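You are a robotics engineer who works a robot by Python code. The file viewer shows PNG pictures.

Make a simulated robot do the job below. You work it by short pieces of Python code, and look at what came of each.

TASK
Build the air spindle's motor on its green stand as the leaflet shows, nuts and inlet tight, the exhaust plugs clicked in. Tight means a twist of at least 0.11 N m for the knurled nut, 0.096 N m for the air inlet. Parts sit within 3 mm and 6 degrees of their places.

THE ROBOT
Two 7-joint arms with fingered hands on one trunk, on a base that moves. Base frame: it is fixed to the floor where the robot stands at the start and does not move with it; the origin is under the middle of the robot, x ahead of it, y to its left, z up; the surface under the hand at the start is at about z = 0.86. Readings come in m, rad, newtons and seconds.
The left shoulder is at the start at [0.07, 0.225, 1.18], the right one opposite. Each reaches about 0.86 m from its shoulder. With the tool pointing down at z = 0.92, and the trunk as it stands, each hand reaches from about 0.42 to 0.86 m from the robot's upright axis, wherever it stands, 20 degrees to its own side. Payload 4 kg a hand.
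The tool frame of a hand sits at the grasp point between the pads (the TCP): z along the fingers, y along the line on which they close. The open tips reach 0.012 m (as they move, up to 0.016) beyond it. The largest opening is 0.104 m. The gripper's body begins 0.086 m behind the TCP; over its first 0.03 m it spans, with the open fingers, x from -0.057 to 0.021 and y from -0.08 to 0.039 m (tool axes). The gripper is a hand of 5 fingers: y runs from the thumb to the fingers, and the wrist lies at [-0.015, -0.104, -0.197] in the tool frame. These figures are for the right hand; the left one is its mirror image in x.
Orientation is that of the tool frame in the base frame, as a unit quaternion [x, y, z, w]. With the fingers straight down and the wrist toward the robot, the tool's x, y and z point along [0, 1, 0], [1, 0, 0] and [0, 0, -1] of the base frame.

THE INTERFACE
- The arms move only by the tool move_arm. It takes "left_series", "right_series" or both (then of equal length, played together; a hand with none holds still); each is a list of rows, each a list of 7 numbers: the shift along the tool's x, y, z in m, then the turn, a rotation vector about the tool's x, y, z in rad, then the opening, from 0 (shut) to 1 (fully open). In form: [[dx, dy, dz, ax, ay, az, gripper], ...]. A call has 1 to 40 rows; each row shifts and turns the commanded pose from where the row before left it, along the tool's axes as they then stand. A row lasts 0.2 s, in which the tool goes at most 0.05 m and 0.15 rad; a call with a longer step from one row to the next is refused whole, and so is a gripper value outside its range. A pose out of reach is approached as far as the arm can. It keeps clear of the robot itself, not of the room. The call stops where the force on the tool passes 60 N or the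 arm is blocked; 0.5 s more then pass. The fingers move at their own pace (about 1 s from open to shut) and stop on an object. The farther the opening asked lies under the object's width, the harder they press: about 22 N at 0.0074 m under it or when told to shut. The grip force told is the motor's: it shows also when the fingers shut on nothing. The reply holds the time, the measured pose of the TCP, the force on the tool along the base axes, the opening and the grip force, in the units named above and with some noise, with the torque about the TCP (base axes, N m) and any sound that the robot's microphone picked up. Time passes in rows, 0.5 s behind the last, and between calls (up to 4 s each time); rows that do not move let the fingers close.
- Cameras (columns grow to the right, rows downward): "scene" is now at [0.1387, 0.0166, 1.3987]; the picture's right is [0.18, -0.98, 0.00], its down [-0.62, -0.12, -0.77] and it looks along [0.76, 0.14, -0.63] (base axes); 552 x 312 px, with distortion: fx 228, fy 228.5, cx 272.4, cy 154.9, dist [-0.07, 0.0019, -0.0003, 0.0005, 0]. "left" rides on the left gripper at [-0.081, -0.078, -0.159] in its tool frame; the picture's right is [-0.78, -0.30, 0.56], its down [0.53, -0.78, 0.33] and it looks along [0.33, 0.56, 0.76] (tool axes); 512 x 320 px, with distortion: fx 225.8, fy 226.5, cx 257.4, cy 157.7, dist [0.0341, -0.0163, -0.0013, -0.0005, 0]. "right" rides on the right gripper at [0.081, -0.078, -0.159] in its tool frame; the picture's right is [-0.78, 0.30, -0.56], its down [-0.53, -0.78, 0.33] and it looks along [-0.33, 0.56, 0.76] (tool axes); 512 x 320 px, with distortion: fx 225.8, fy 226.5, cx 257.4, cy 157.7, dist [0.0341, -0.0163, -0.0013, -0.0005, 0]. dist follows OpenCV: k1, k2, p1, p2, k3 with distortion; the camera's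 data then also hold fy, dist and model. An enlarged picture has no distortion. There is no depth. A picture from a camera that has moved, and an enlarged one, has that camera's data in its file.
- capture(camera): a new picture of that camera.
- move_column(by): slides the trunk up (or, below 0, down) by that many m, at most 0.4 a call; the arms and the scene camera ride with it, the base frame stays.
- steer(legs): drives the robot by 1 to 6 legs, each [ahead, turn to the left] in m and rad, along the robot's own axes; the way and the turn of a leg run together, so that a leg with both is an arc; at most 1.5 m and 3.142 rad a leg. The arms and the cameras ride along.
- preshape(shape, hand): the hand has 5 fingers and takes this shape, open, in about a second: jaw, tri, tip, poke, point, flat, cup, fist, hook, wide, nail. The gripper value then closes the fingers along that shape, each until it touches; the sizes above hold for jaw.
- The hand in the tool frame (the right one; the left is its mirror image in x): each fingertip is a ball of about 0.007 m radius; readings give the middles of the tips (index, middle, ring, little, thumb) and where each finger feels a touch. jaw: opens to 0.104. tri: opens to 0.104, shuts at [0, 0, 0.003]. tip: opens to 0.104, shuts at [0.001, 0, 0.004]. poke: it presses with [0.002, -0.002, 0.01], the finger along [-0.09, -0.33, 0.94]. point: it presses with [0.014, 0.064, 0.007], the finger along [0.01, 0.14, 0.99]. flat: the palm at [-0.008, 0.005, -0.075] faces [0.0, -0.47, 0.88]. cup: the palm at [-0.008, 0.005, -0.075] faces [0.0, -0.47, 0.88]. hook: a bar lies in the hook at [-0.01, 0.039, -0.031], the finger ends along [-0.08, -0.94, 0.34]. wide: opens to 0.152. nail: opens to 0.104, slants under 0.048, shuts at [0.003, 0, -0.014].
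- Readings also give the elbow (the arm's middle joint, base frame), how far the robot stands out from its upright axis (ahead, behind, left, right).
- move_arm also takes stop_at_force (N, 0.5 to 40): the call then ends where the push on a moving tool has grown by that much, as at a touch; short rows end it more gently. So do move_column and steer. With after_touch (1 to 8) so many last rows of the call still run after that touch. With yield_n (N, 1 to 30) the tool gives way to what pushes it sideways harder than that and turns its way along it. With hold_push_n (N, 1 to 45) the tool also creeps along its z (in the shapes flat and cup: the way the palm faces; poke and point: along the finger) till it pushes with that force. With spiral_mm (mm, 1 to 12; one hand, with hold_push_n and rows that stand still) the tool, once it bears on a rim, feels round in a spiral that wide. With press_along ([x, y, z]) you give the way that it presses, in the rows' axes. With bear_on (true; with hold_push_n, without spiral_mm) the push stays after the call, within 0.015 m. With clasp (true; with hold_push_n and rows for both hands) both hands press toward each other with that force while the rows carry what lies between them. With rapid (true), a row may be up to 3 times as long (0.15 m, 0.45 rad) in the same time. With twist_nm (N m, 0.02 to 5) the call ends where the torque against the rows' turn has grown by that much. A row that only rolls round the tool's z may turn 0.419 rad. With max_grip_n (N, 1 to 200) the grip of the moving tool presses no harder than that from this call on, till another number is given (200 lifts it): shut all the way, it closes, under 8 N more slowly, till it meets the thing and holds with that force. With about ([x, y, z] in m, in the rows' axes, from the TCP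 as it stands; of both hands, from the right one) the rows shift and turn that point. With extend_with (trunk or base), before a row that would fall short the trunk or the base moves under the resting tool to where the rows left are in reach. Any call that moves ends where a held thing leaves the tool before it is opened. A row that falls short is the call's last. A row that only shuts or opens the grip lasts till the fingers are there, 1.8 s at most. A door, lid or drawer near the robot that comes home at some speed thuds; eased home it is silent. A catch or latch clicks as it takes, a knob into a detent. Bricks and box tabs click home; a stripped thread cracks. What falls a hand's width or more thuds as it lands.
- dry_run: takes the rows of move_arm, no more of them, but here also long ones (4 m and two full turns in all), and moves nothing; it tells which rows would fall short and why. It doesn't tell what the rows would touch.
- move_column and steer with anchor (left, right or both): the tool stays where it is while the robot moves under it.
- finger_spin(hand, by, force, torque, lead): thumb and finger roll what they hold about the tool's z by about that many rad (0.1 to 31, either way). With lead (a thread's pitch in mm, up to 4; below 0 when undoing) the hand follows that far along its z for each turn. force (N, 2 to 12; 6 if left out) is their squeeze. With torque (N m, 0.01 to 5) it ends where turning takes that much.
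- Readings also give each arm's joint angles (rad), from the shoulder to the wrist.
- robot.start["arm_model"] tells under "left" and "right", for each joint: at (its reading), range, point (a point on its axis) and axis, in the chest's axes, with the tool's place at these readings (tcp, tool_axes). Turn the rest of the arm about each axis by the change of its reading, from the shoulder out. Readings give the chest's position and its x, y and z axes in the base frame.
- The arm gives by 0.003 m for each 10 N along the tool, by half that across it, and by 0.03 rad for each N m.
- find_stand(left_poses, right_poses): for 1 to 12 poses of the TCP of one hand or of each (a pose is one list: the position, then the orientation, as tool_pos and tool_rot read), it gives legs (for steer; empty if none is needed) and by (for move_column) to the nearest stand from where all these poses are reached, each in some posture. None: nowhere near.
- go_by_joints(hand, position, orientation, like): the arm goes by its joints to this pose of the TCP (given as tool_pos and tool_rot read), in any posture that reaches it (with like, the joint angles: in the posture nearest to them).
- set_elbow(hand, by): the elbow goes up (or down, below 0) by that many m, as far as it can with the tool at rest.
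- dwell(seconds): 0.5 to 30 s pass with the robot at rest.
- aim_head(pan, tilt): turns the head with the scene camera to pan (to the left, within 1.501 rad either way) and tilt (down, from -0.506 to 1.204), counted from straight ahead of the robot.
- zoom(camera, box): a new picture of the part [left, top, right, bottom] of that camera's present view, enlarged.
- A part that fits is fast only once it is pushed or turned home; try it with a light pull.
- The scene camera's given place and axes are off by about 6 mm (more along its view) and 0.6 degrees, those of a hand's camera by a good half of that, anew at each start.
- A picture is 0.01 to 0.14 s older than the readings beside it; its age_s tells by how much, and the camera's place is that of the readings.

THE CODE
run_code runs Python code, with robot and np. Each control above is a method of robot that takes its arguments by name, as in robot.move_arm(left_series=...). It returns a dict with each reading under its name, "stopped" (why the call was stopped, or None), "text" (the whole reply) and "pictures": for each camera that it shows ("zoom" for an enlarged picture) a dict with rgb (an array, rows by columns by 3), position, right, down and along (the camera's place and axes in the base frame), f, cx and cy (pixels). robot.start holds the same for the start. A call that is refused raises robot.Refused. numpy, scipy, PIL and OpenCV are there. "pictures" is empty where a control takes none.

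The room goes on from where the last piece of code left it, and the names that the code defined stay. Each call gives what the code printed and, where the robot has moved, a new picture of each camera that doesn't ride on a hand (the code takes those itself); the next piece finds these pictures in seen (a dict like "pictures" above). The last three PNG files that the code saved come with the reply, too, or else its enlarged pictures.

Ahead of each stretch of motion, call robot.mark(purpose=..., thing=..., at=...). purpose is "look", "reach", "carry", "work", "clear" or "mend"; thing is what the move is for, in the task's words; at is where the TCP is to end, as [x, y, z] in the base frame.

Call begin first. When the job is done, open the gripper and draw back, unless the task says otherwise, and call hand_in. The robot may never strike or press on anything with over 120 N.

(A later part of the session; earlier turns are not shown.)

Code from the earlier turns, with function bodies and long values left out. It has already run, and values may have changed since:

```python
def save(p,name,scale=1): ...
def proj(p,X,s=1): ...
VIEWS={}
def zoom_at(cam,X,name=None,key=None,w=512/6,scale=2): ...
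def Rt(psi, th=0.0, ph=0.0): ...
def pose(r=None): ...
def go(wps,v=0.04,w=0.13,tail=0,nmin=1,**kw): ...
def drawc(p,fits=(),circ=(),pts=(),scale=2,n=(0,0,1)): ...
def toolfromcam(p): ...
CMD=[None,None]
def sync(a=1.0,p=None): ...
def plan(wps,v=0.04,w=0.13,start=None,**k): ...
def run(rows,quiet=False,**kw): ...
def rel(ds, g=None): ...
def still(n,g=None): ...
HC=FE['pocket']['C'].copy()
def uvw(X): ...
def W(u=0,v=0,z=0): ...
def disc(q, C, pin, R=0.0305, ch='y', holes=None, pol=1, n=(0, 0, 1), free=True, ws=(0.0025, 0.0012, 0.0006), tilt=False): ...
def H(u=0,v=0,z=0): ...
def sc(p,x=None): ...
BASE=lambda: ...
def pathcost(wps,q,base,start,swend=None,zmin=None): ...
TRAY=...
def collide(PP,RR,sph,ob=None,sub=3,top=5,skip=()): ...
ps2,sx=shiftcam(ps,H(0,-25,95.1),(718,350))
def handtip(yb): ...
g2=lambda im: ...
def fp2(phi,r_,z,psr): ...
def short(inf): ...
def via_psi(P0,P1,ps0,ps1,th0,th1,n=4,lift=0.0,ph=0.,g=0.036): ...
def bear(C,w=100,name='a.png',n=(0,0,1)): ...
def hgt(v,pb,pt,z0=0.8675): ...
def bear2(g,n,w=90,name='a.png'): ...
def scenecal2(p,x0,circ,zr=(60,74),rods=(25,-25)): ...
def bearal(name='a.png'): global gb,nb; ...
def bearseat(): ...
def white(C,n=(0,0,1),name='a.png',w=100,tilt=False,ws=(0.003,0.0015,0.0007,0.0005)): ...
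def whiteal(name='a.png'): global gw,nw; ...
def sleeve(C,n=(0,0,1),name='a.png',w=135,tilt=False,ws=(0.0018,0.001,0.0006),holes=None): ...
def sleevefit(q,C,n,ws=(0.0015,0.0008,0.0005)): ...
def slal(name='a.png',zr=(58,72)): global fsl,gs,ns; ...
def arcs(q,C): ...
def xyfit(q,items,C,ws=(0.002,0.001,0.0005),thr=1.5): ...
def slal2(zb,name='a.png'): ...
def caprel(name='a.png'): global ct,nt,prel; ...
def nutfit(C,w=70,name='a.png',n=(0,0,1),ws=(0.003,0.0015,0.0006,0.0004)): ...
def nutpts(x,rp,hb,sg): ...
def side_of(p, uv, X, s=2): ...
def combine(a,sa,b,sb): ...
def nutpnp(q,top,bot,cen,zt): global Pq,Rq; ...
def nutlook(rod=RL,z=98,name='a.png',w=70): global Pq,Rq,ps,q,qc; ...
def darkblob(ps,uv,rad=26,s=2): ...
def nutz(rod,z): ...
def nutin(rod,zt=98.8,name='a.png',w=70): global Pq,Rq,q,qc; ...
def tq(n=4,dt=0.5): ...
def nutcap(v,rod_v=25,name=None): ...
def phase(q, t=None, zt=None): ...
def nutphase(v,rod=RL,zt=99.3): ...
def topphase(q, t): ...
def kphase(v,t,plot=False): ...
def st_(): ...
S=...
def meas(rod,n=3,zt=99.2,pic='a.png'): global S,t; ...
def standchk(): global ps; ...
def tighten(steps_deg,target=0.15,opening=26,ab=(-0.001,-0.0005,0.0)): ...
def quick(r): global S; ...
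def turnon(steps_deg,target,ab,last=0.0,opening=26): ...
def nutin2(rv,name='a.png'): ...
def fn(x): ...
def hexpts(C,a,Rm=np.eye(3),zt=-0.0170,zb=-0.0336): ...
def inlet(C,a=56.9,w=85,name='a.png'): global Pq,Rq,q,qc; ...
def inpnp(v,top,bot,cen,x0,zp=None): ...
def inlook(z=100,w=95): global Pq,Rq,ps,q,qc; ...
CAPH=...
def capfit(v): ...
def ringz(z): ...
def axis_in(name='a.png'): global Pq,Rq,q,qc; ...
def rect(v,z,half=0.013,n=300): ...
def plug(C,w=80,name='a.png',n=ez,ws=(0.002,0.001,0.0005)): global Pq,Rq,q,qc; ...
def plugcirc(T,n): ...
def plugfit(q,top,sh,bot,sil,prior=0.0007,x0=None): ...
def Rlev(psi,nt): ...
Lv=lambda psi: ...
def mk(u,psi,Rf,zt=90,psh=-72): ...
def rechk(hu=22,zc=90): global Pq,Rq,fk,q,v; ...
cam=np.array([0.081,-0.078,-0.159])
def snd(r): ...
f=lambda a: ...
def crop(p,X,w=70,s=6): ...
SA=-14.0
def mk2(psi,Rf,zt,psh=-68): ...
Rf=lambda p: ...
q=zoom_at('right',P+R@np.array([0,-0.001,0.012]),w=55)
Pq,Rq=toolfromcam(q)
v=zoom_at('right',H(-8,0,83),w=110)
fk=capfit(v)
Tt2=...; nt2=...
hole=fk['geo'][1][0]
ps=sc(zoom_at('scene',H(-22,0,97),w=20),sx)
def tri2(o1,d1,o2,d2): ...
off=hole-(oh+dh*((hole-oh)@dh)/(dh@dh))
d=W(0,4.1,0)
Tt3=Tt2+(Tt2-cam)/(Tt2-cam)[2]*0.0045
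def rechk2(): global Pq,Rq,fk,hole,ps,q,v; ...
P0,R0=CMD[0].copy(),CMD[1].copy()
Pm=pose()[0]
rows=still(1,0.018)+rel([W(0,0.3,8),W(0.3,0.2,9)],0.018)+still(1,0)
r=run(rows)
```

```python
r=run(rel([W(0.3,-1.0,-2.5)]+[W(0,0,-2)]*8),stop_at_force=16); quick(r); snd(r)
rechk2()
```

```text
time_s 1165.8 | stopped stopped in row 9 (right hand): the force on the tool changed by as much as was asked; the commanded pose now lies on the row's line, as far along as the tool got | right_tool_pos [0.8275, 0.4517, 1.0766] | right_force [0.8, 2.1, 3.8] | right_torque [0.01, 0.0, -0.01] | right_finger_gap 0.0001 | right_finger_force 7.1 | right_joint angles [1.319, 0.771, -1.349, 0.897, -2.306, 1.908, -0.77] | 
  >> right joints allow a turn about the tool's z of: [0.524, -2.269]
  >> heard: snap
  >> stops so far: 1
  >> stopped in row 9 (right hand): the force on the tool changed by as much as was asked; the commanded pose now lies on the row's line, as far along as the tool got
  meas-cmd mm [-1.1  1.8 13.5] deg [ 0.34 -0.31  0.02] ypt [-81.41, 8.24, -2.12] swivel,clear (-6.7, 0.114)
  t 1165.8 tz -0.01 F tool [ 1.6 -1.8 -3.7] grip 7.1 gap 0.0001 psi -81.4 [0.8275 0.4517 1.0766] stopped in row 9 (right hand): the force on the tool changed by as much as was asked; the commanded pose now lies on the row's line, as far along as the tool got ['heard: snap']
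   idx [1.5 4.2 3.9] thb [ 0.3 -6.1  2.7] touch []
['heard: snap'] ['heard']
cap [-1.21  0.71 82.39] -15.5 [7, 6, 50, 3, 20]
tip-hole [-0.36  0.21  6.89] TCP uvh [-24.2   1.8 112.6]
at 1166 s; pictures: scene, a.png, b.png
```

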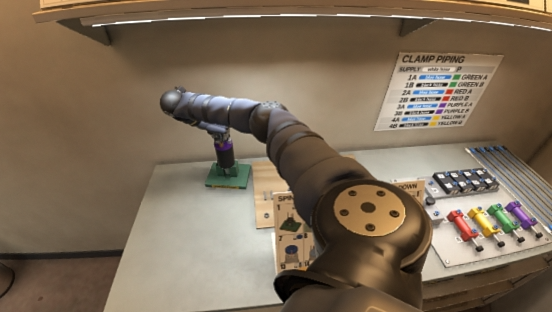

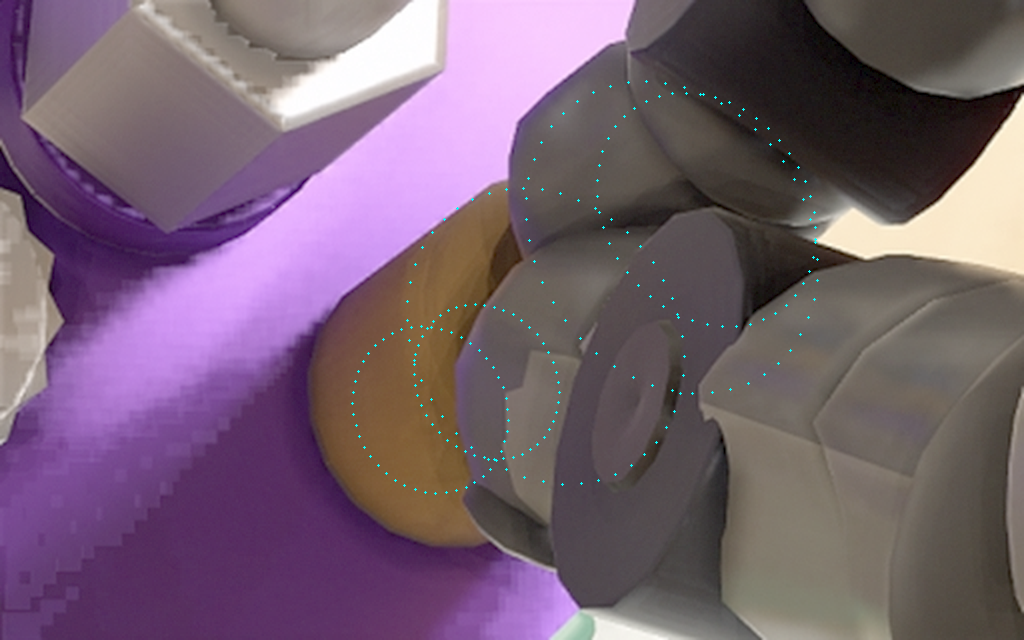

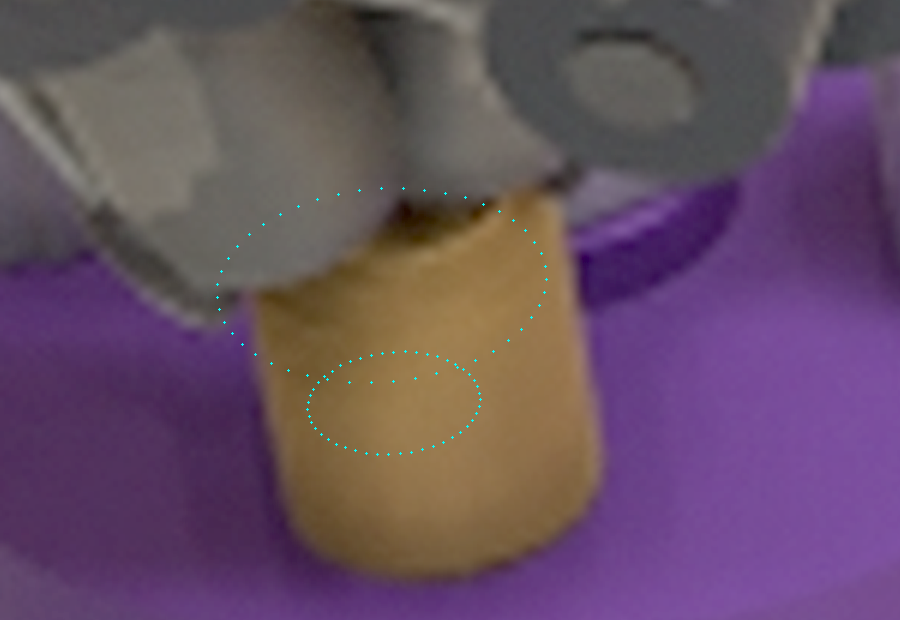

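```python
sync(1)
rows=rel([W(0,0,1.5)],0.0)+still(1,0.020)+rel([W(-0.3,-0.3,-7),W(0,0,-7)],0.020)
r=run(rows,stop_at_force=8); quick(r); snd(r)
rechk2()
```

```text
time_s 1168.0 | stopped None | right_tool_pos [0.8252, 0.4498, 1.063] | right_force [0.1, 0.3, -0.3] | right_torque [-0.01, 0.0, -0.01] | right_finger_gap 0.0194 | right_finger_force 0.1 | right_joint angles [1.295, 0.77, -1.353, 0.892, -2.302, 1.885, -0.754] | 
  >> right joints allow a turn about the tool's z of: [0.524, -2.269]
  >> stops so far: 1
  meas-cmd mm [-1.9 -1.7 -1.1] deg [-0.13  0.22 -0.01] ypt [-81.41, 8.0, -2.22] swivel,clear (-6.0, 0.11)
  t 1168.0 tz -0.01 F tool [ 0.1 -0.3  0.3] grip 0.1 gap 0.0194 psi -81.4 [0.8252 0.4498 1.063 ] None []
   idx [-0.8 16.9  4.7] thb [  0.1 -18.6   2.7] touch []
[] []
cap [-1.68  0.6  82.94] -17.1 [6, 0, 52, 2, 13]
tip-hole [-0.91 -2.4  -8.55] TCP uvh [-26.   -0.6  99. ]
at 1168 s; pictures: scene, a.png, b.png
```

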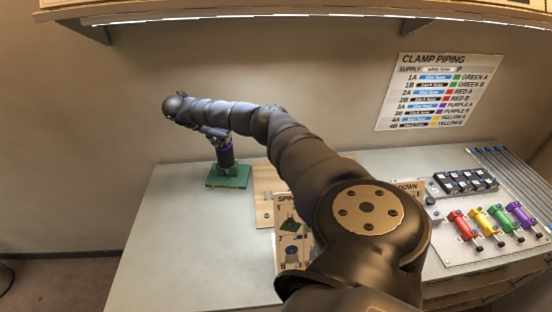

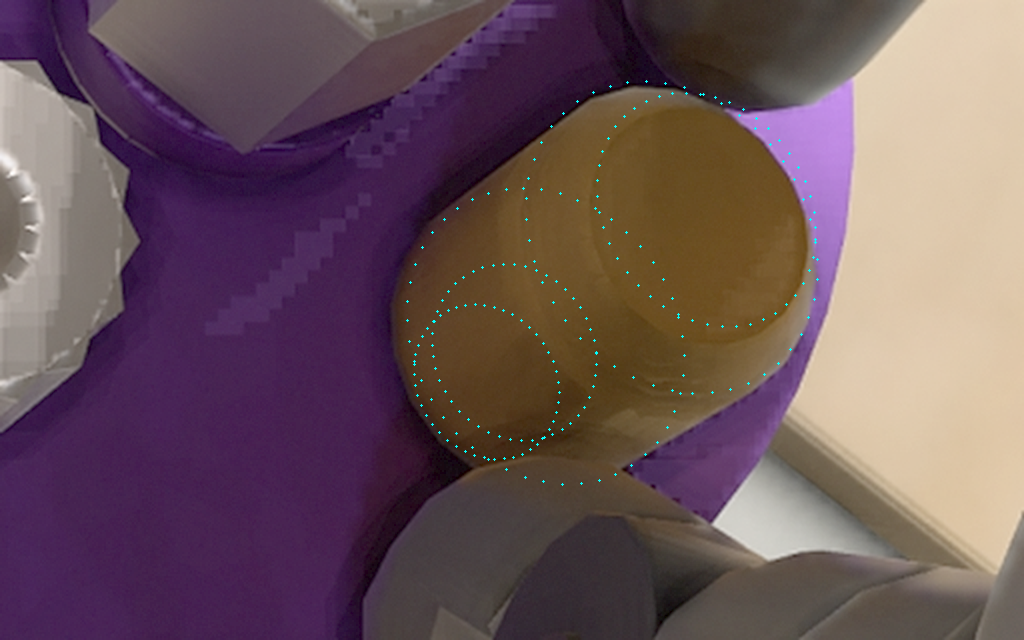

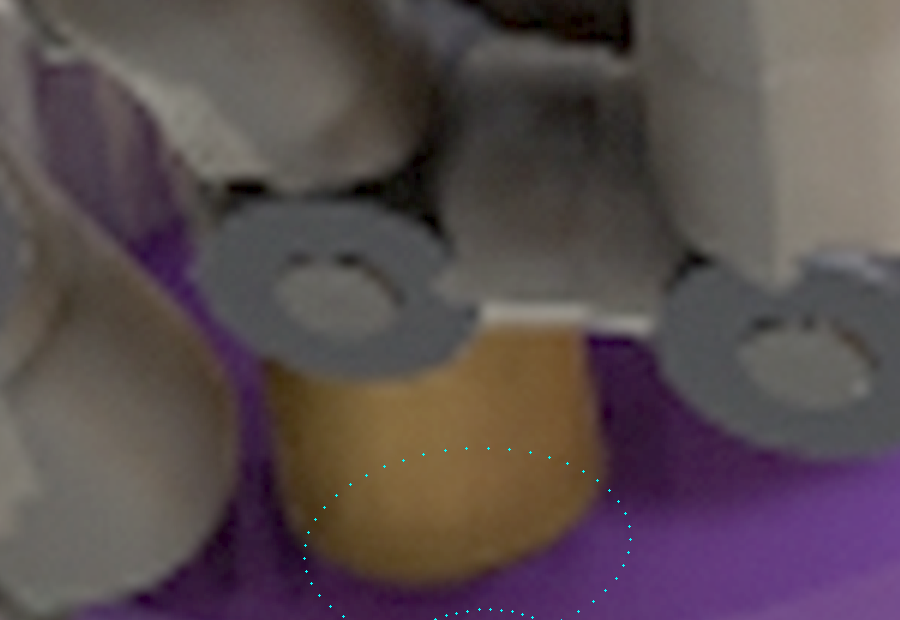

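```python
r=run(still(1,0),max_grip_n=7); quick(r)
r=run(rel([W(0,0,1)]*5,0),stop_at_force=3.5); ok=quick(r); snd(r); print(r['right_force'])
psP=sc(zoom_at('scene',H(-22,0,97),w=20),sx)
robot.mark(purpose='clear',thing='exhaust plug',at=[float(x) for x in H(-60,-60,160)])
r=run(still(1,0.019)); quick(r); snd(r)
rechk2()
```

```text
time_s 1168.9 | stopped None | right_tool_pos [0.8255, 0.4498, 1.0625] | right_force [-1.4, 0.6, 0.0] | right_torque [-0.02, 0.0, -0.01] | right_finger_gap 0.0062 | right_finger_force 7.1 | right_joint angles [1.295, 0.768, -1.353, 0.89, -2.304, 1.883, -0.756] | 
  >> right_mean force: [-0.06, -0.27, 0.09]
  >> right_touch: [[0.0013, 0.0065, 0.0043], -, -, -, [-0.0002, -0.0087, 0.0026]]
  >> right joints allow a turn about the tool's z of: [0.524, -2.269]
  >> stops so far: 1
  meas-cmd mm [-1.6 -1.7 -1.6] deg [-0.14  0.34 -0.02] ypt [-81.42, 7.88, -2.2] swivel,clear (-6.0, 0.11)
  t 1168.9 tz -0.01 F tool [-0.1  0.3 -0.1] grip 7.1 gap 0.0062 psi -81.4 [0.8255 0.4498 1.0625] None []
   idx [1.  8.4 3.9] thb [ -0.1 -10.8   3.1] touch [[1.3, 6.5, 4.3], None, None, None, [-0.2, -8.7, 2.6]]
time_s 1170.3 | stopped stopped in row 4 (right hand): the force on the tool changed by as much as was asked; the commanded pose now lies on the row's line, as far along as the tool got | right_tool_pos [0.8256, 0.4502, 1.0627] | right_force [-1.9, -0.6, -0.4] | right_torque [-0.02, 0.03, -0.02] | right_finger_gap 0.0063 | right_finger_force 7.2 | right_joint angles [1.295, 0.766, -1.354, 0.887, -2.304, 1.883, -0.756] | 
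  >> right_touch: [[0.0017, 0.006, 0.0042], -, -, -, [-0.0003, -0.0081, 0.0032]]
  >> right joints allow a turn about the tool's z of: [0.524, -2.269]
  >> stops so far: 1
  >> stopped in row 4 (right hand): the force on the tool changed by as much as was asked; the commanded pose now lies on the row's line, as far along as the tool got
  meas-cmd mm [-1.5 -1.3 -6.4] deg [-0.13  0.34 -0.14] ypt [-81.53, 7.88, -2.2] swivel,clear (-6.0, 0.11)
  t 1170.3 tz -0.02 F tool [-2.   0.3  0.1] grip 7.2 gap 0.0063 psi -81.5 [0.8256 0.4502 1.0627] stopped in row 4 (right hand): the force on the tool changed by as much as was asked; the commanded pose now lies on the row's line, as far along as the tool got []
   idx [2.2 8.2 3.2] thb [ -0.1 -10.8   3.1] touch [[1.7, 6.0, 4.2], None, None, None, [-0.3, -8.1, 3.2]]
[] []
[-1.9, -0.6, -0.4]
time_s 1171.8 | stopped None | right_tool_pos [0.8257, 0.4503, 1.0631] | right_force [0.7, -0.4, -1.0] | right_torque [0.02, 0.0, -0.03] | right_finger_gap 0.0194 | right_finger_force 0.1 | right_joint angles [1.295, 0.766, -1.354, 0.887, -2.304, 1.883, -0.757] | 
  >> right_mean force: [-0.25, 0.01, -0.3]
  >> right joints allow a turn about the tool's z of: [0.524, -2.269]
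  >> stops so far: 1
  meas-cmd mm [-1.4 -1.2  0.4] deg [-0.13  0.22 -0.01] ypt [-81.41, 8.0, -2.22] swivel,clear (-6.0, 0.11)
  t 1171.8 tz -0.03 F tool [-0.3 -0.1  0.3] grip 0.1 gap 0.0194 psi -81.4 [0.8257 0.4503 1.0631] None []
   idx [ 1.1 16.3  2.9] thb [ -0.4 -17.6   3.1] touch []
[] []
cap [-1.94  1.02 82.21] -17.9 [4, 3, 48, 3, 9]
tip-hole [-0.59 -2.07 -8.42] TCP uvh [-25.6   0.   99.1]
at 1172 s; pictures: scene, a.png, b.png
```

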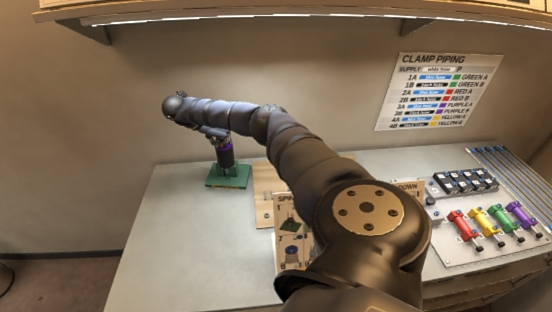

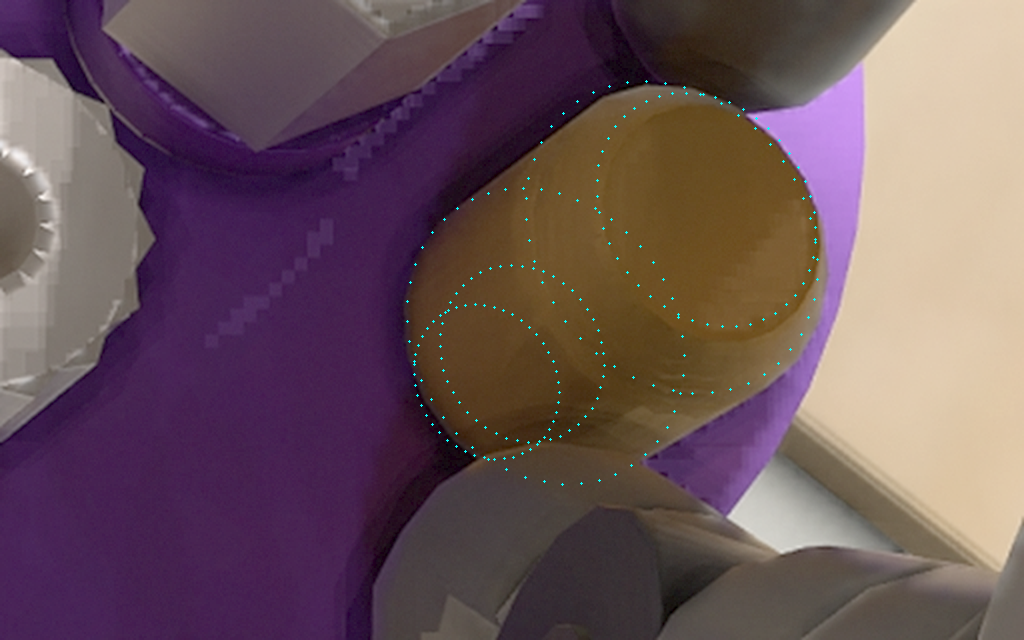

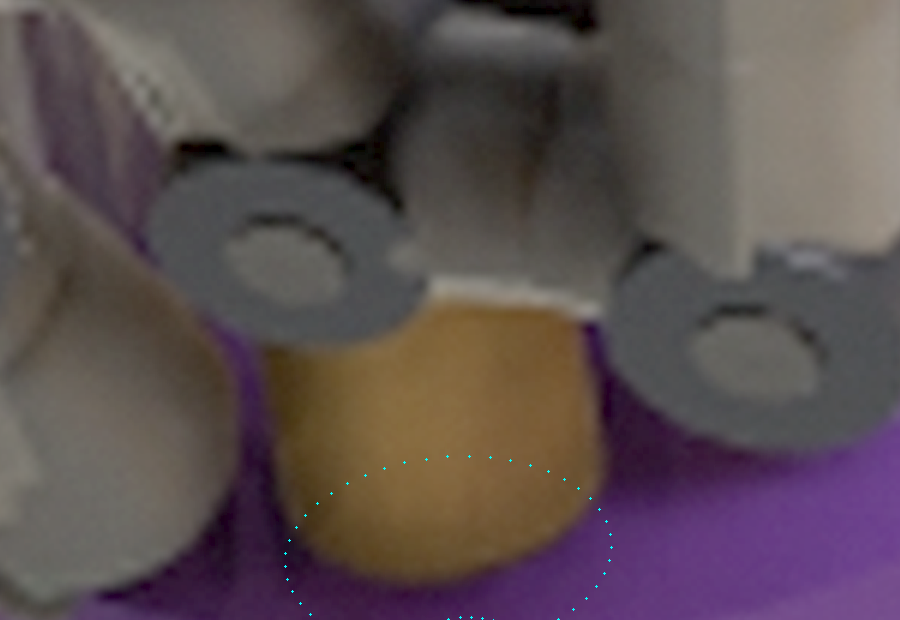

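```python
sync(0.5)
TRAY['plugN']=(*H(-22,0)[:2],0.0076,HC[2]+0.101)
P0,R0=CMD[0].copy(),CMD[1].copy(); Rg=Rt(-85,8.3,-2)
wps=[(P0+[0,0,0.018],R0,0.020),(H(-21,0,138),Rt(-81,8,-2),0.020),(H(-2,0,143),Rt(-82,8,-2),0.020),(H(18,0,135),Rg,0.020),(H(19.2,0,113),Rg,0.020)]
c,inf=pathcost(wps+[(H(19,0,98),Rg,0.02)],np.array(S['right_joint angles']),BASE(),(P0,R0)); rows,PP,RR=plan(wps+[(H(19,0,98),Rg,0.02)],v=0.02); print(short(inf),[(a,float(b),i) for a,b,i,_ in collide(PP,RR,handtip(17),top=6,skip=('housing',))])
rows,PP,RR=plan(wps,v=0.02); print(len(rows),[(a,float(b),i) for a,b,i,_ in collide(PP,RR,handtip(17),top=6,skip=('housing',))]); print((uvw((PP-HC).T).T*1e3).round(1) if False else [tuple((uvw(p-HC)*1e3).round(1)) for p in PP])
```

```text
{'n': 4.0, 'mg': 0.08, 'elb': -0.075, 'clr': 0.118, 'err': 0.0, 'wall': 0.038, 'sw': -6.0, 'q': array([ 1.35,  0.62, -1.37,  0.46, -2.34,  1.74, -0.91])} [('nutL', -2.3, 7), ('plugN', 0.7, 1), ('plugF', 1.7, 7), ('nutR', 3.7, 1), ('ring', 4.3, 7), ('rodL', 4.4, 7)]
7 [('plugN', 0.7, 1), ('nutR', 3.4, 1), ('plugF', 5.4, 7), ('nutL', 6.1, 7), ('hex', 6.3, 1), ('ring', 8.4, 6)]
[(np.float64(-25.0), np.float64(0.8), np.float64(98.9)), (np.float64(-25.0), np.float64(0.8), np.float64(107.5)), (np.float64(-24.4), np.float64(0.6), np.float64(125.5)), (np.float64(-19.3), np.float64(-0.1), np.float64(139.3)), (np.float64(-1.2), np.float64(0.0), np.float64(143.0)), (np.float64(16.7), np.float64(-0.0), np.float64(137.0)), (np.float64(19.0), np.float64(-0.0), np.float64(123.5)), (np.float64(19.2), np.float64(-0.0), np.float64(113.0))]
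at 1172 s; pictures: none, as the robot has not moved
```

```python
Rg=Rt(-88,8.5,-1.5)
wps=[(P0+[0,0,0.018],R0,0.020),(H(-21,0,138),Rt(-81,8,-2),0.020),(H(-2,0,143),Rt(-83,8,-2),0.020),(H(18,0,135),Rg,0.020),(H(19.2,0,113),Rg,0.020)]
robot.mark(purpose='reach',thing='exhaust plug',at=[float(x) for x in H(19.2,0,99)])
r=go(wps,v=0.02,tail=1); quick(r); snd(r)
def farchk():
    global q,v,fk,Pq,Rq
    v=zoom_at('right',H(8,0,86),w=110); fk=disc(v,H(-1,0.5,82.8),SA,holes=[CAPH[2],CAPH[4]],ws=(0.002,0.001,0.0005),free=True); Pq,Rq=toolfromcam(v); print('cap',(uvw(fk['C']-HC)*1e3).round(2),fk['cnt'])
    T=fk['C']+W(22,0,17.8); print('far top in tool',(Rq.T@(T-Pq)*1e3).round(2),'ref',(Tt3*1e3).round(2),'TCP uvh',(uvw(pose()[0]-HC)*1e3).round(1))
    save({'rgb':g2(drawc(v,[fk],circ=[(T,0.00565),(fk['C']+W(-22,0,17.8),0.00565)]))},'b.png')
    q=zoom_at('right',Pq+Rq@(Tt3-nt2*0.014),w=55); Pq,Rq=toolfromcam(q); n=Rq@nt2; T2=Pq+Rq@Tt3
    save({'rgb':g2(drawc(q,[],circ=[(T2,0.00565,n),(T2-n*0.0034,0.0076,n),(T,0.00565)]))},'a.png'); return T
T=farchk()
```

```text
time_s 1173.9 | stopped None | right_tool_pos [0.8701, 0.4378, 1.0767] | right_force [-0.6, -0.2, 0.7] | right_torque [0.0, 0.0, 0.01] | right_finger_gap 0.0195 | right_finger_force 0.0 | right_joint angles [1.393, 0.56, -1.384, 0.335, -2.337, 1.747, -0.939] | 
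  >> right joints allow a turn about the tool's z of: [0.0, -2.269]
  >> stops so far: 1
  meas-cmd mm [ 0.9 -1.6 -0.3] deg [-0.39  0.26  0.15] ypt [-88.07, 8.23, -1.86] swivel,clear (-6.5, 0.133)
  t 1173.9 tz 0.01 F tool [-0.5  0.2 -0.8] grip 0.0 gap 0.0195 psi -88.1 [0.8701 0.4378 1.0767] None []
   idx [ 1.1 16.3  2.9] thb [ -0.4 -17.6   3.1] touch []
[] []
cap [ 0.05  1.24 84.26] [35, 3]
far top in tool [-0.49 -3.31 10.13] ref [ 0.75  2.31 -0.18] TCP uvh [ 20.5  -1.4 112.7]
at 1174 s; pictures: scene, b.png, a.png
```

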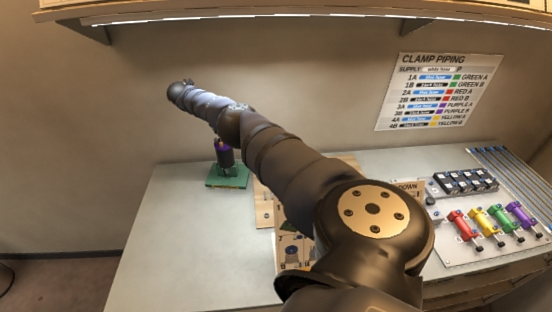

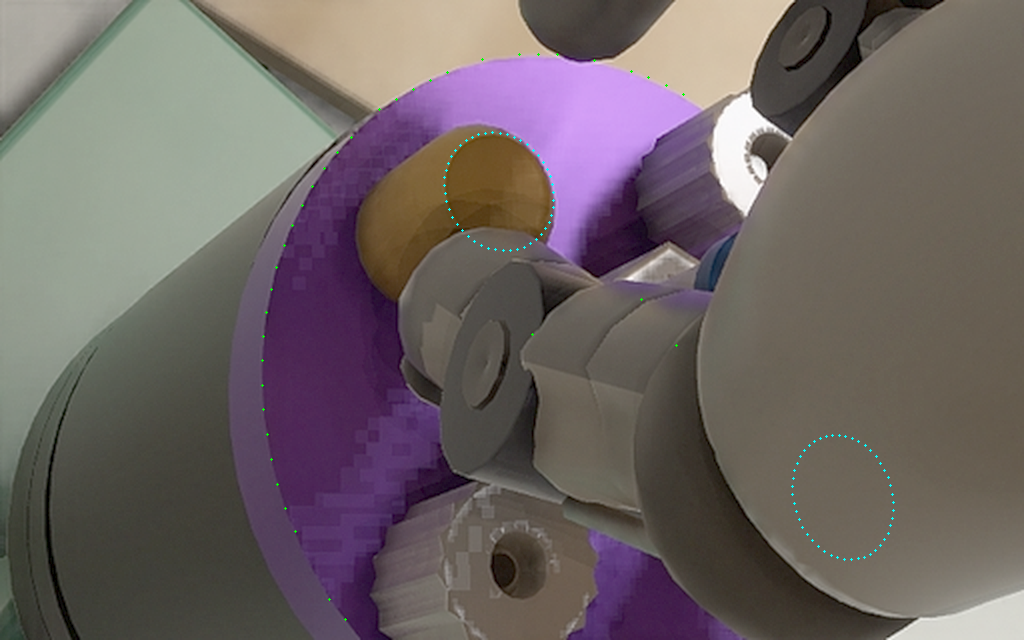

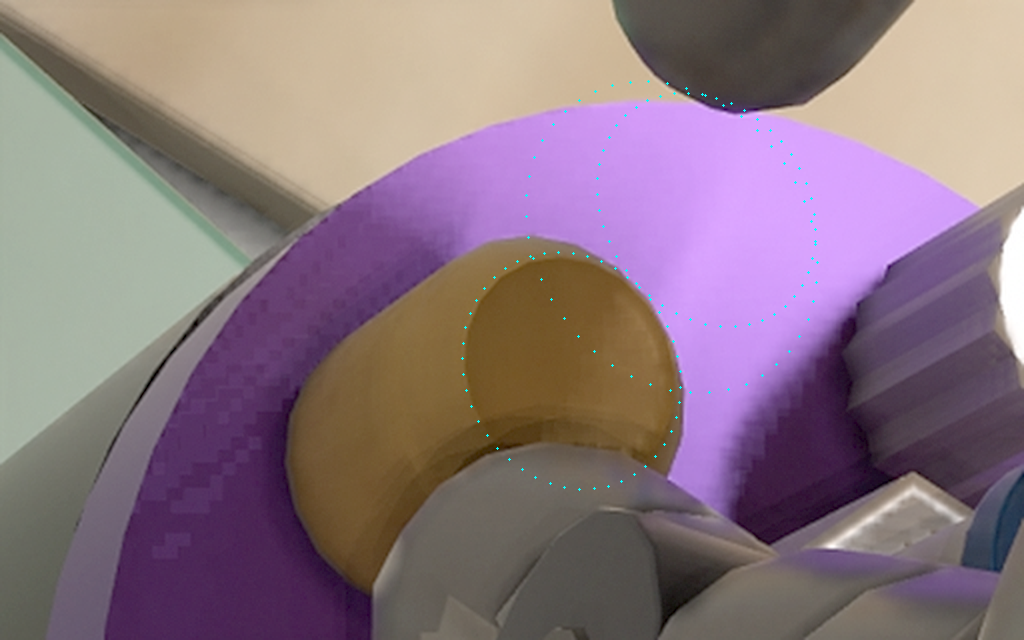

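```python
d=Rq@np.array([-2.7,-3.7,13.2])*1e-3; print((uvw(d)*1e3).round(1)); d[:2]*=0.85
r=run(rel([[d[0],d[1],-0.003],[0,0,-0.005],[0,0,d[2]+0.008]],0.019),stop_at_force=3); quick(r); snd(r)
T=farchk()
```

```text
[ -1.6   2.9 -13.6]
time_s 1174.8 | stopped None | right_tool_pos [0.8685, 0.4394, 1.0632] | right_force [0.9, 0.4, 1.4] | right_torque [0.01, 0.01, -0.01] | right_finger_gap 0.0194 | right_finger_force 0.0 | right_joint angles [1.377, 0.527, -1.384, 0.278, -2.335, 1.712, -0.944] | 
  >> right_touch: [-, -, -, -, [-0.0064, -0.0263, -0.0028]]
  >> right joints allow a turn about the tool's z of: [0.0, -2.269]
  >> stops so far: 1
  meas-cmd mm [ 0.1 -2.8 -0.2] deg [-0.39  0.26  0.15] ypt [-88.07, 8.23, -1.86] swivel,clear (-6.3, 0.13)
  t 1174.8 tz -0.01 F tool [ 1.1 -0.3 -1.3] grip 0.0 gap 0.0194 psi -88.1 [0.8685 0.4394 1.0632] None []
   idx [ 1.1 16.3  2.9] thb [ -0.4 -17.6   3.1] touch [None, None, None, None, [-6.4, -26.3, -2.8]]
[] []
cap [-1.86  0.45 83.  ] [28, 6]
far top in tool [ 1.8  -0.17 -1.  ] ref [ 0.75  2.31 -0.18] TCP uvh [18.6 -0.2 99.2]
at 1175 s; pictures: scene, b.png, a.png
```

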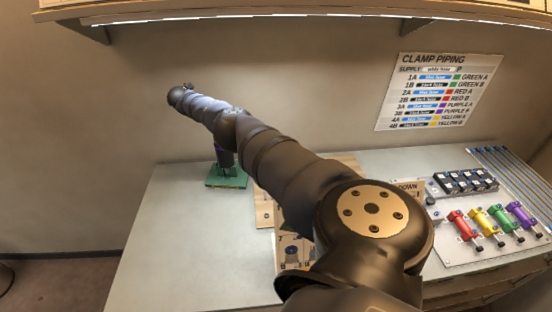

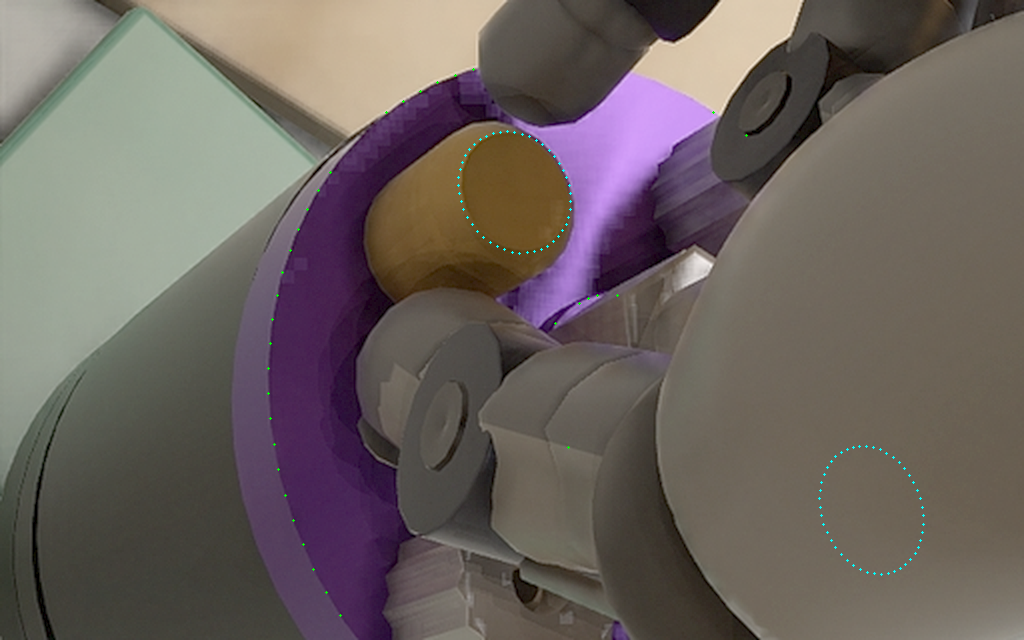

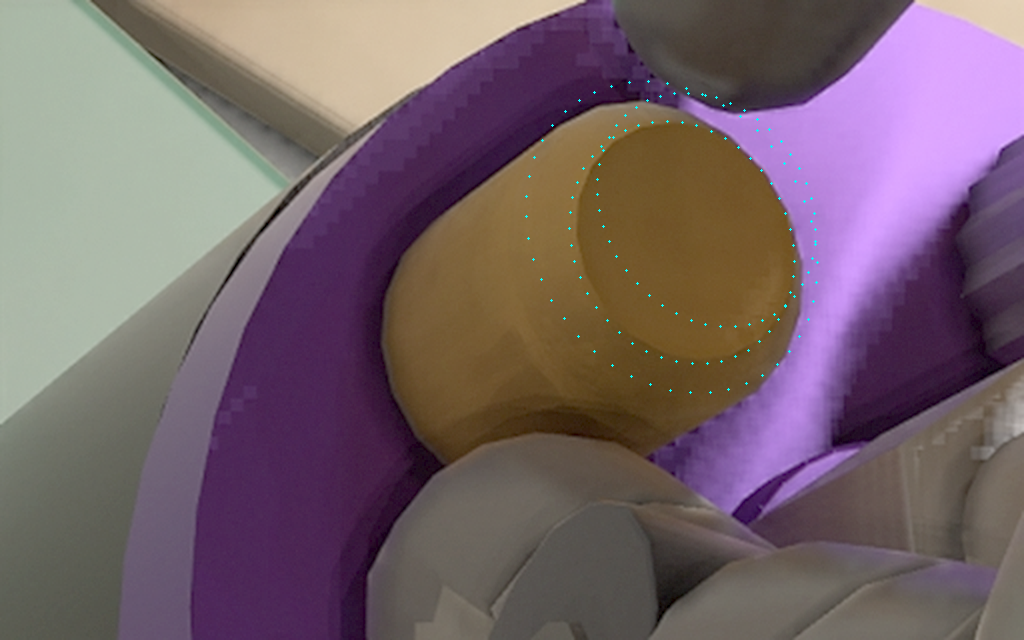

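```python
robot.mark(purpose='work',thing='exhaust plug',at=[float(x) for x in pose()[0]+[0,0,0.001]])
r=run(still(1,0),max_grip_n=6); ok=quick(r)
if ok:
    r=run(rel([W(0,0,1)]*5,0),stop_at_force=3.5); quick(r); snd(r); print(r['right_force'])
robot.mark(purpose='clear',thing='exhaust plug',at=[0.70,0.25,1.15])
r=run(still(1,0.0175)); quick(r); snd(r)
T=farchk()
```

```text
time_s 1175.8 | stopped None | right_tool_pos [0.8683, 0.4397, 1.0627] | right_force [0.0, -0.2, 0.3] | right_torque [0.06, 0.01, 0.01] | right_finger_gap 0.0129 | right_finger_force 3.2 | right_joint angles [1.375, 0.527, -1.384, 0.279, -2.334, 1.714, -0.944] | 
  >> right_mean force: [-0.01, -0.43, 0.6]
  >> right_touch: [[0.0002, 0.0067, 0.0039], -, -, -, [0.0014, -0.0086, 0.0033]]
  >> right joints allow a turn about the tool's z of: [0.0, -2.269]
  >> stops so far: 1
  meas-cmd mm [-0.1 -2.5 -0.7] deg [-0.39  0.26  0.15] ypt [-88.07, 8.23, -1.86] swivel,clear (-6.2, 0.13)
  t 1175.8 tz 0.01 F tool [ 0.1  0.4 -0.6] grip 3.2 gap 0.0129 psi -88.1 [0.8683 0.4397 1.0627] None []
   idx [ 1.1 12.   4.5] thb [  0.2 -14.3   3. ] touch [[0.2, 6.7, 3.9], None, None, None, [1.4, -8.6, 3.3]]
time_s 1177.5 | stopped stopped in row 5 (right hand): the force on the tool changed by as much as was asked; the commanded pose now lies on the row's line, as far along as the tool got | right_tool_pos [0.8686, 0.4394, 1.0653] | right_force [-0.7, -0.1, -0.5] | right_torque [-0.02, -0.01, 0.0] | right_finger_gap 0.0106 | right_finger_force 5.9 | right_joint angles [1.379, 0.532, -1.386, 0.288, -2.334, 1.719, -0.941] | 
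  >> right_touch: [[0.0008, 0.0062, 0.0032], -, -, -, [0.0021, -0.0079, 0.0021]]
  >> right joints allow a turn about the tool's z of: [0.0, -2.269]
  >> stops so far: 1
  >> stopped in row 5 (right hand): the force on the tool changed by as much as was asked; the commanded pose now lies on the row's line, as far along as the tool got
  meas-cmd mm [ 0.2 -2.8 -3.1] deg [-0.39  0.26  0.15] ypt [-88.07, 8.23, -1.86] swivel,clear (-6.2, 0.131)
  t 1177.5 tz 0.0 F tool [-0.8  0.1  0.4] grip 5.9 gap 0.0106 psi -88.1 [0.8686 0.4394 1.0653] stopped in row 5 (right hand): the force on the tool changed by as much as was asked; the commanded pose now lies on the row's line, as far along as the tool got []
   idx [ 1.1 12.   4.5] thb [  0.2 -14.3   3. ] touch [[0.8, 6.2, 3.2], None, None, None, [2.1, -7.9, 2.1]]
[] []
[-0.7, -0.1, -0.5]
time_s 1178.6 | stopped None | right_tool_pos [0.8685, 0.4398, 1.0656] | right_force [-0.3, 0.2, 1.0] | right_torque [0.0, -0.03, 0.0] | right_finger_gap 0.0162 | right_finger_force 0.0 | right_joint angles [1.381, 0.532, -1.386, 0.288, -2.334, 1.719, -0.941] | 
  >> right_mean force: [-0.31, -0.11, -0.31]
  >> right joints allow a turn about the tool's z of: [0.0, -2.269]
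  >> stops so far: 1
  meas-cmd mm [ 0.1 -2.4  0.3] deg [-0.39  0.26  0.15] ypt [-88.07, 8.23, -1.86] swivel,clear (-6.2, 0.131)
  t 1178.6 tz 0.0 F tool [-0.4  0.1  0.3] grip 0.0 gap 0.0162 psi -88.1 [0.8685 0.4398 1.0656] None []
   idx [-0.3 14.6  4.3] thb [ -0.2 -16.2   2.8] touch []
[] []
cap [-2.08  0.79 83.13] [30, 10]
far top in tool [1.72 0.73 1.29] ref [ 0.75  2.31 -0.18] TCP uvh [ 18.5   0.2 101.6]
at 1179 s; pictures: scene, b.png, a.png
```

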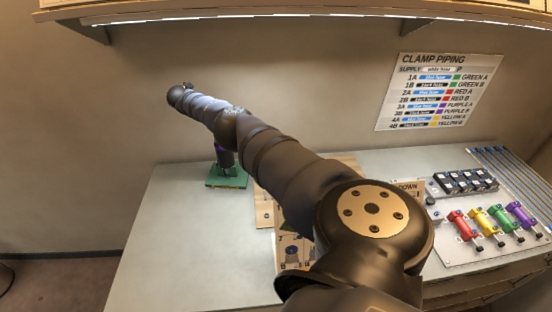

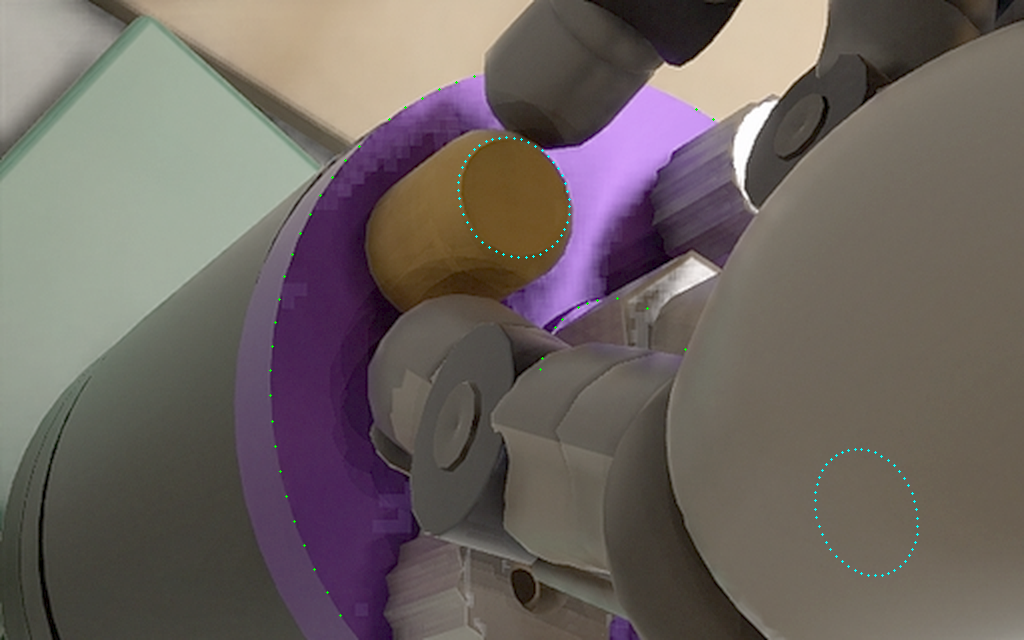

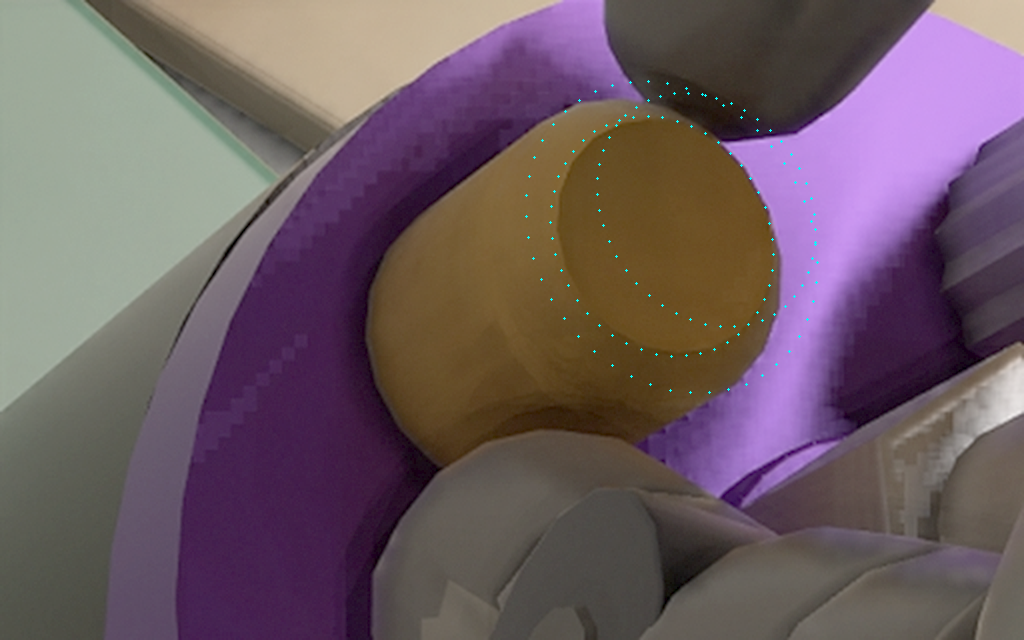

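```python
sync(0.7); P0,R0=CMD[0].copy(),CMD[1].copy()
wps=[(P0+[0,0,0.022],R0,0.0175),(P0+[-0.006,-0.012,0.05],Rt(-84,9,-1),0.0175),(P0+[-0.06,-0.10,0.055],Rt(-78,9,0),0.104),(np.array([0.72,0.20,1.08]),Rt(-78,9),0.104)]
c,inf=pathcost(wps,np.array(S['right_joint angles']),BASE(),(P0,R0)); rows,PP,RR=plan(wps); print(short(inf),[round(r_[6],2) for r_ in rows])
for i in range(1,len(PP)):
    print(i,(uvw(PP[i]-HC)*1e3).round(),[(a,float(b)) for a,b,_,_ in collide(PP[i-1:i+1],RR[i-1:i+1],handtip(rows[i-1][6]*52+7),top=3,skip=('housing',))])
```

```text
{'n': 10.0, 'mg': 0.06, 'elb': -0.049, 'clr': 0.126, 'err': 0.0, 'wall': 0.034, 'sw': 13.0, 'q': array([ 1.12,  1.7 , -1.42,  1.91, -2.12,  1.71, -0.59])} [0.17, 0.17, 1.0, 1.0, 1.0, 1.0, 1.0, 1.0, 1.0, 1.0]
1 [ 18.   1. 120.] [('plugF', 0.4), ('nutL', 2.7), ('hex', 6.1)]
2 [ 15. -13. 152.] [('ring', 6.0), ('hex', 18.1), ('plugF', 20.2)]
3 [  7. -42. 155.] [('ring', 26.7), ('hex', 42.0), ('nutL', 43.0)]
4 [ -6. -81. 156.] [('ring', 27.2), ('hex', 42.5), ('plugN', 43.7)]
5 [ -18. -117.  156.] [('ring', 48.8), ('nutR', 54.5), ('plugN', 54.6)]
6 [ -29. -151.  153.] [('nutR', 73.9), ('rodR', 80.6), ('plugN', 80.9)]
7 [ -40. -185.  146.] [('nutR', 99.1), ('rodR', 105.7), ('plugN', 109.9)]
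8 [ -51. -219.  136.] [('nutR', 127.7), ('rodR', 134.2), ('plugN', 140.5)]
9 [ -62. -252.  123.] [('nutR', 158.3), ('rodR', 164.6), ('wall', 166.0)]
10 [ -68. -268.  116.] [('cup', 176.8), ('wall', 179.9), ('nutR', 182.8)]
at 1179 s; pictures: none, as the robot has not moved
```

```python
pre=rel([[0,0,0.012],[0.001,-0.001,0.024]],0.0175); P1=P0+[0.001,-0.001,0.036]
wps=[(P0+[-0.008,-0.025,0.055],Rt(-83,9,-1),0.0175),(P0+[-0.06,-0.10,0.055],Rt(-78,9,0),0.104),(np.array([0.72,0.20,1.08]),Rt(-78,9),0.104)]
rows,PP,RR=plan(wps,start=(P1,R0),g0=0.0175/0.104)
print([(a,float(b)) for a,b,_,_ in collide(PP[:3],RR[:3],handtip(30),top=3,skip=('housing',))],[round(r_[6],2) for r_ in rows])
robot.mark(purpose='clear',thing='air spindle motor',at=[0.72,0.20,1.08])
r=run(pre+rows+[[0,0,0,0,0,0,1.0]]); quick(r); snd(r)
ps=sc(zoom_at('scene',H(0,0,95),w=20),sx); save({'rgb':g2(ps['rgb'])},'a.png',2)
pb=sc(zoom_at('scene',H(0,0,15),w=130),sx); save({'rgb':g2(pb['rgb'])},'b.png',2)
p=robot.capture(camera='right')['pictures']['right']; save({'rgb':g2(p['rgb'])},'c.png',2)
```

```text
[('ring', 20.4), ('hex', 32.4), ('nutL', 32.5)] [0.17, 0.17, 1.0, 1.0, 1.0, 1.0, 1.0, 1.0, 1.0]
time_s 1181.3 | stopped None | right_tool_pos [0.7193, 0.1999, 1.0814] | right_force [0.8, 1.0, 0.0] | right_torque [-0.01, 0.0, 0.01] | right_finger_gap 0.0986 | right_finger_force 0.1 | right_joint angles [1.105, 1.693, -1.4, 1.911, -2.121, 1.717, -0.586] | 
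  >> right joints allow a turn about the tool's z of: [6.283, -3.84]
  >> stops so far: 1
  meas-cmd mm [-0.7 -0.1  1.4] deg [-0.01 -0.12 -0.02] ypt [-78.02, 9.11, -0.03] swivel,clear (12.9, 0.126)
  t 1181.3 tz 0.01 F tool [ 1.  -0.8  0.2] grip 0.1 gap 0.0986 psi -78.0 [0.7193 0.1999 1.0814] None []
   idx [-0.4 59.3  2.1] thb [ -0.1 -58.4   2.3] touch []
[] []
at 1181 s; pictures: scene, a.png, b.png, c.png
```

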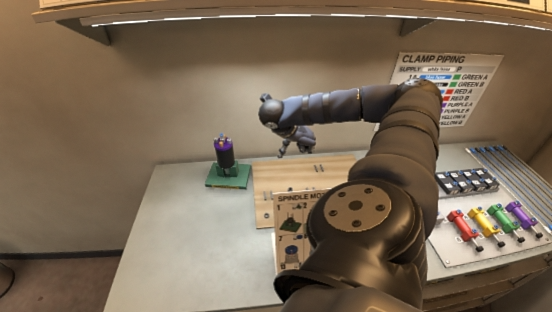

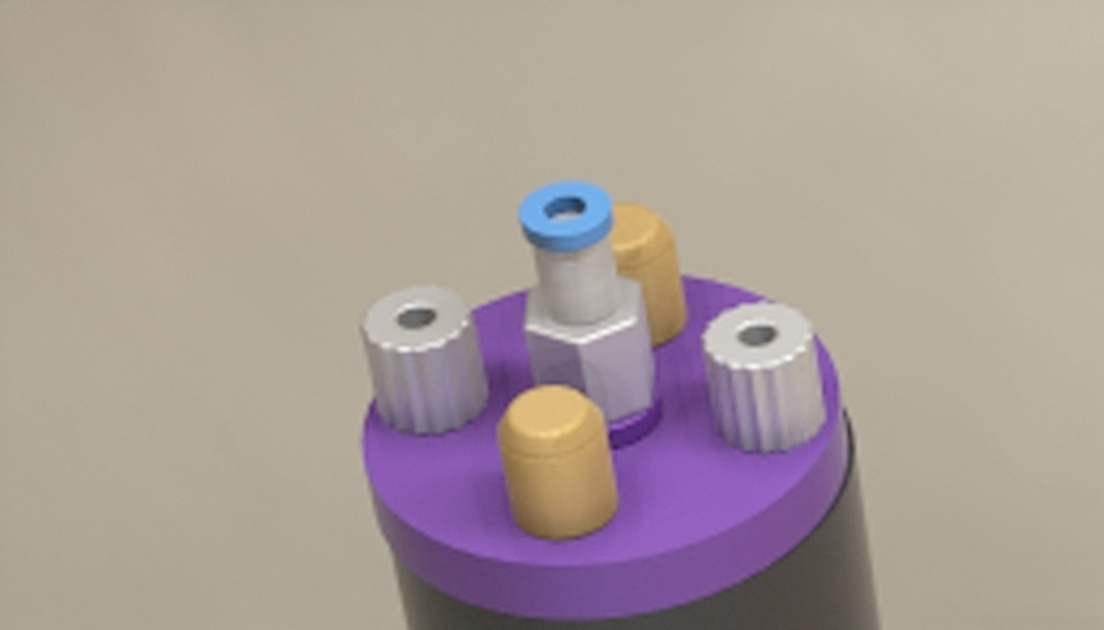

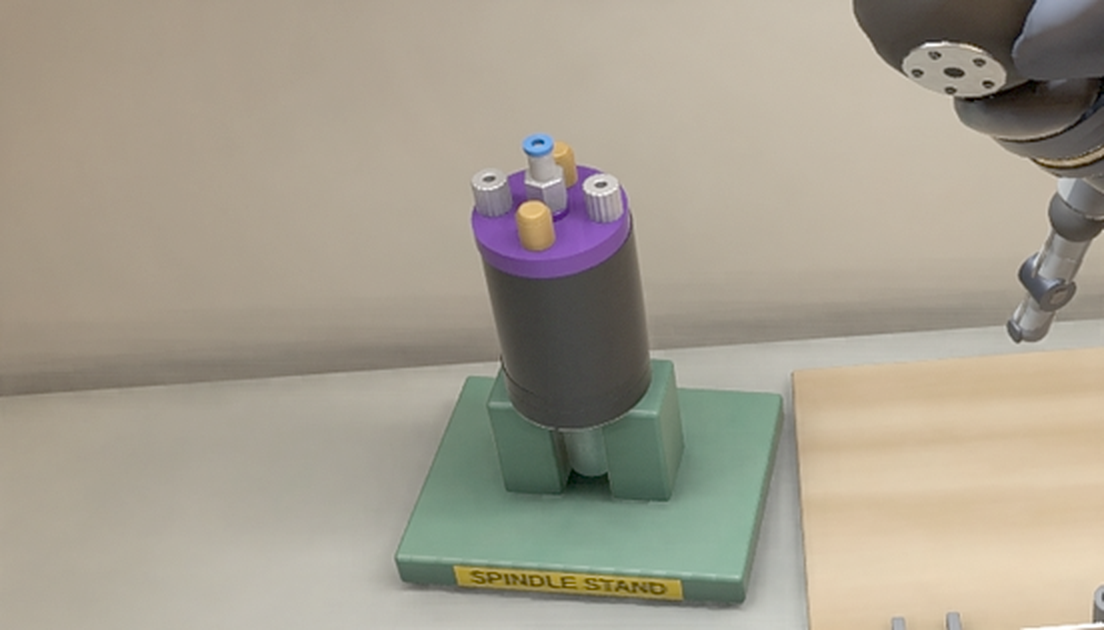

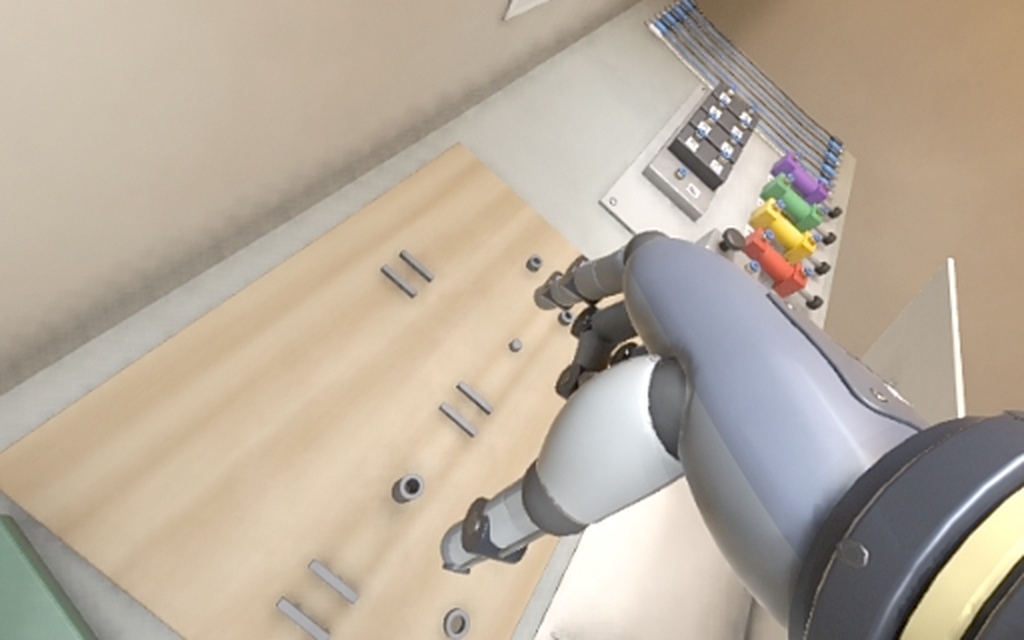

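```python
RL=H(0,25,0); RRod=H(0,-25,0)
nutz(RL,99); nutz(RRod,99); ringz(120.3)
for nm,uv,X in(('near plug top',(551,408),H(-22,0,0)),('far plug top',(625,224),H(22,0,0))): print(nm,np.round(side_of(ps,uv,X)[:2],1))
import glob; print([k for k in VIEWS if 'lea' in k.lower()],sorted(glob.glob('*.png')))
```

```text
scene: nut top hole [417.4 317.8] side 0.22 height 99.09
scene: nut top hole [758.4 335.4] side 0.44 height 98.43
scene ring [567.2 205.8] side 0.05 height 120.11
near plug top [ -0.  100.9]
far plug top [ -0.3 100.9]
[] ['a.png', 'b.png', 'c.png', 'm1.png', 'm2.png']
at 1181 s; pictures: none, as the robot has not moved
```

Request:
hand_in()

```text
Handed in.
```

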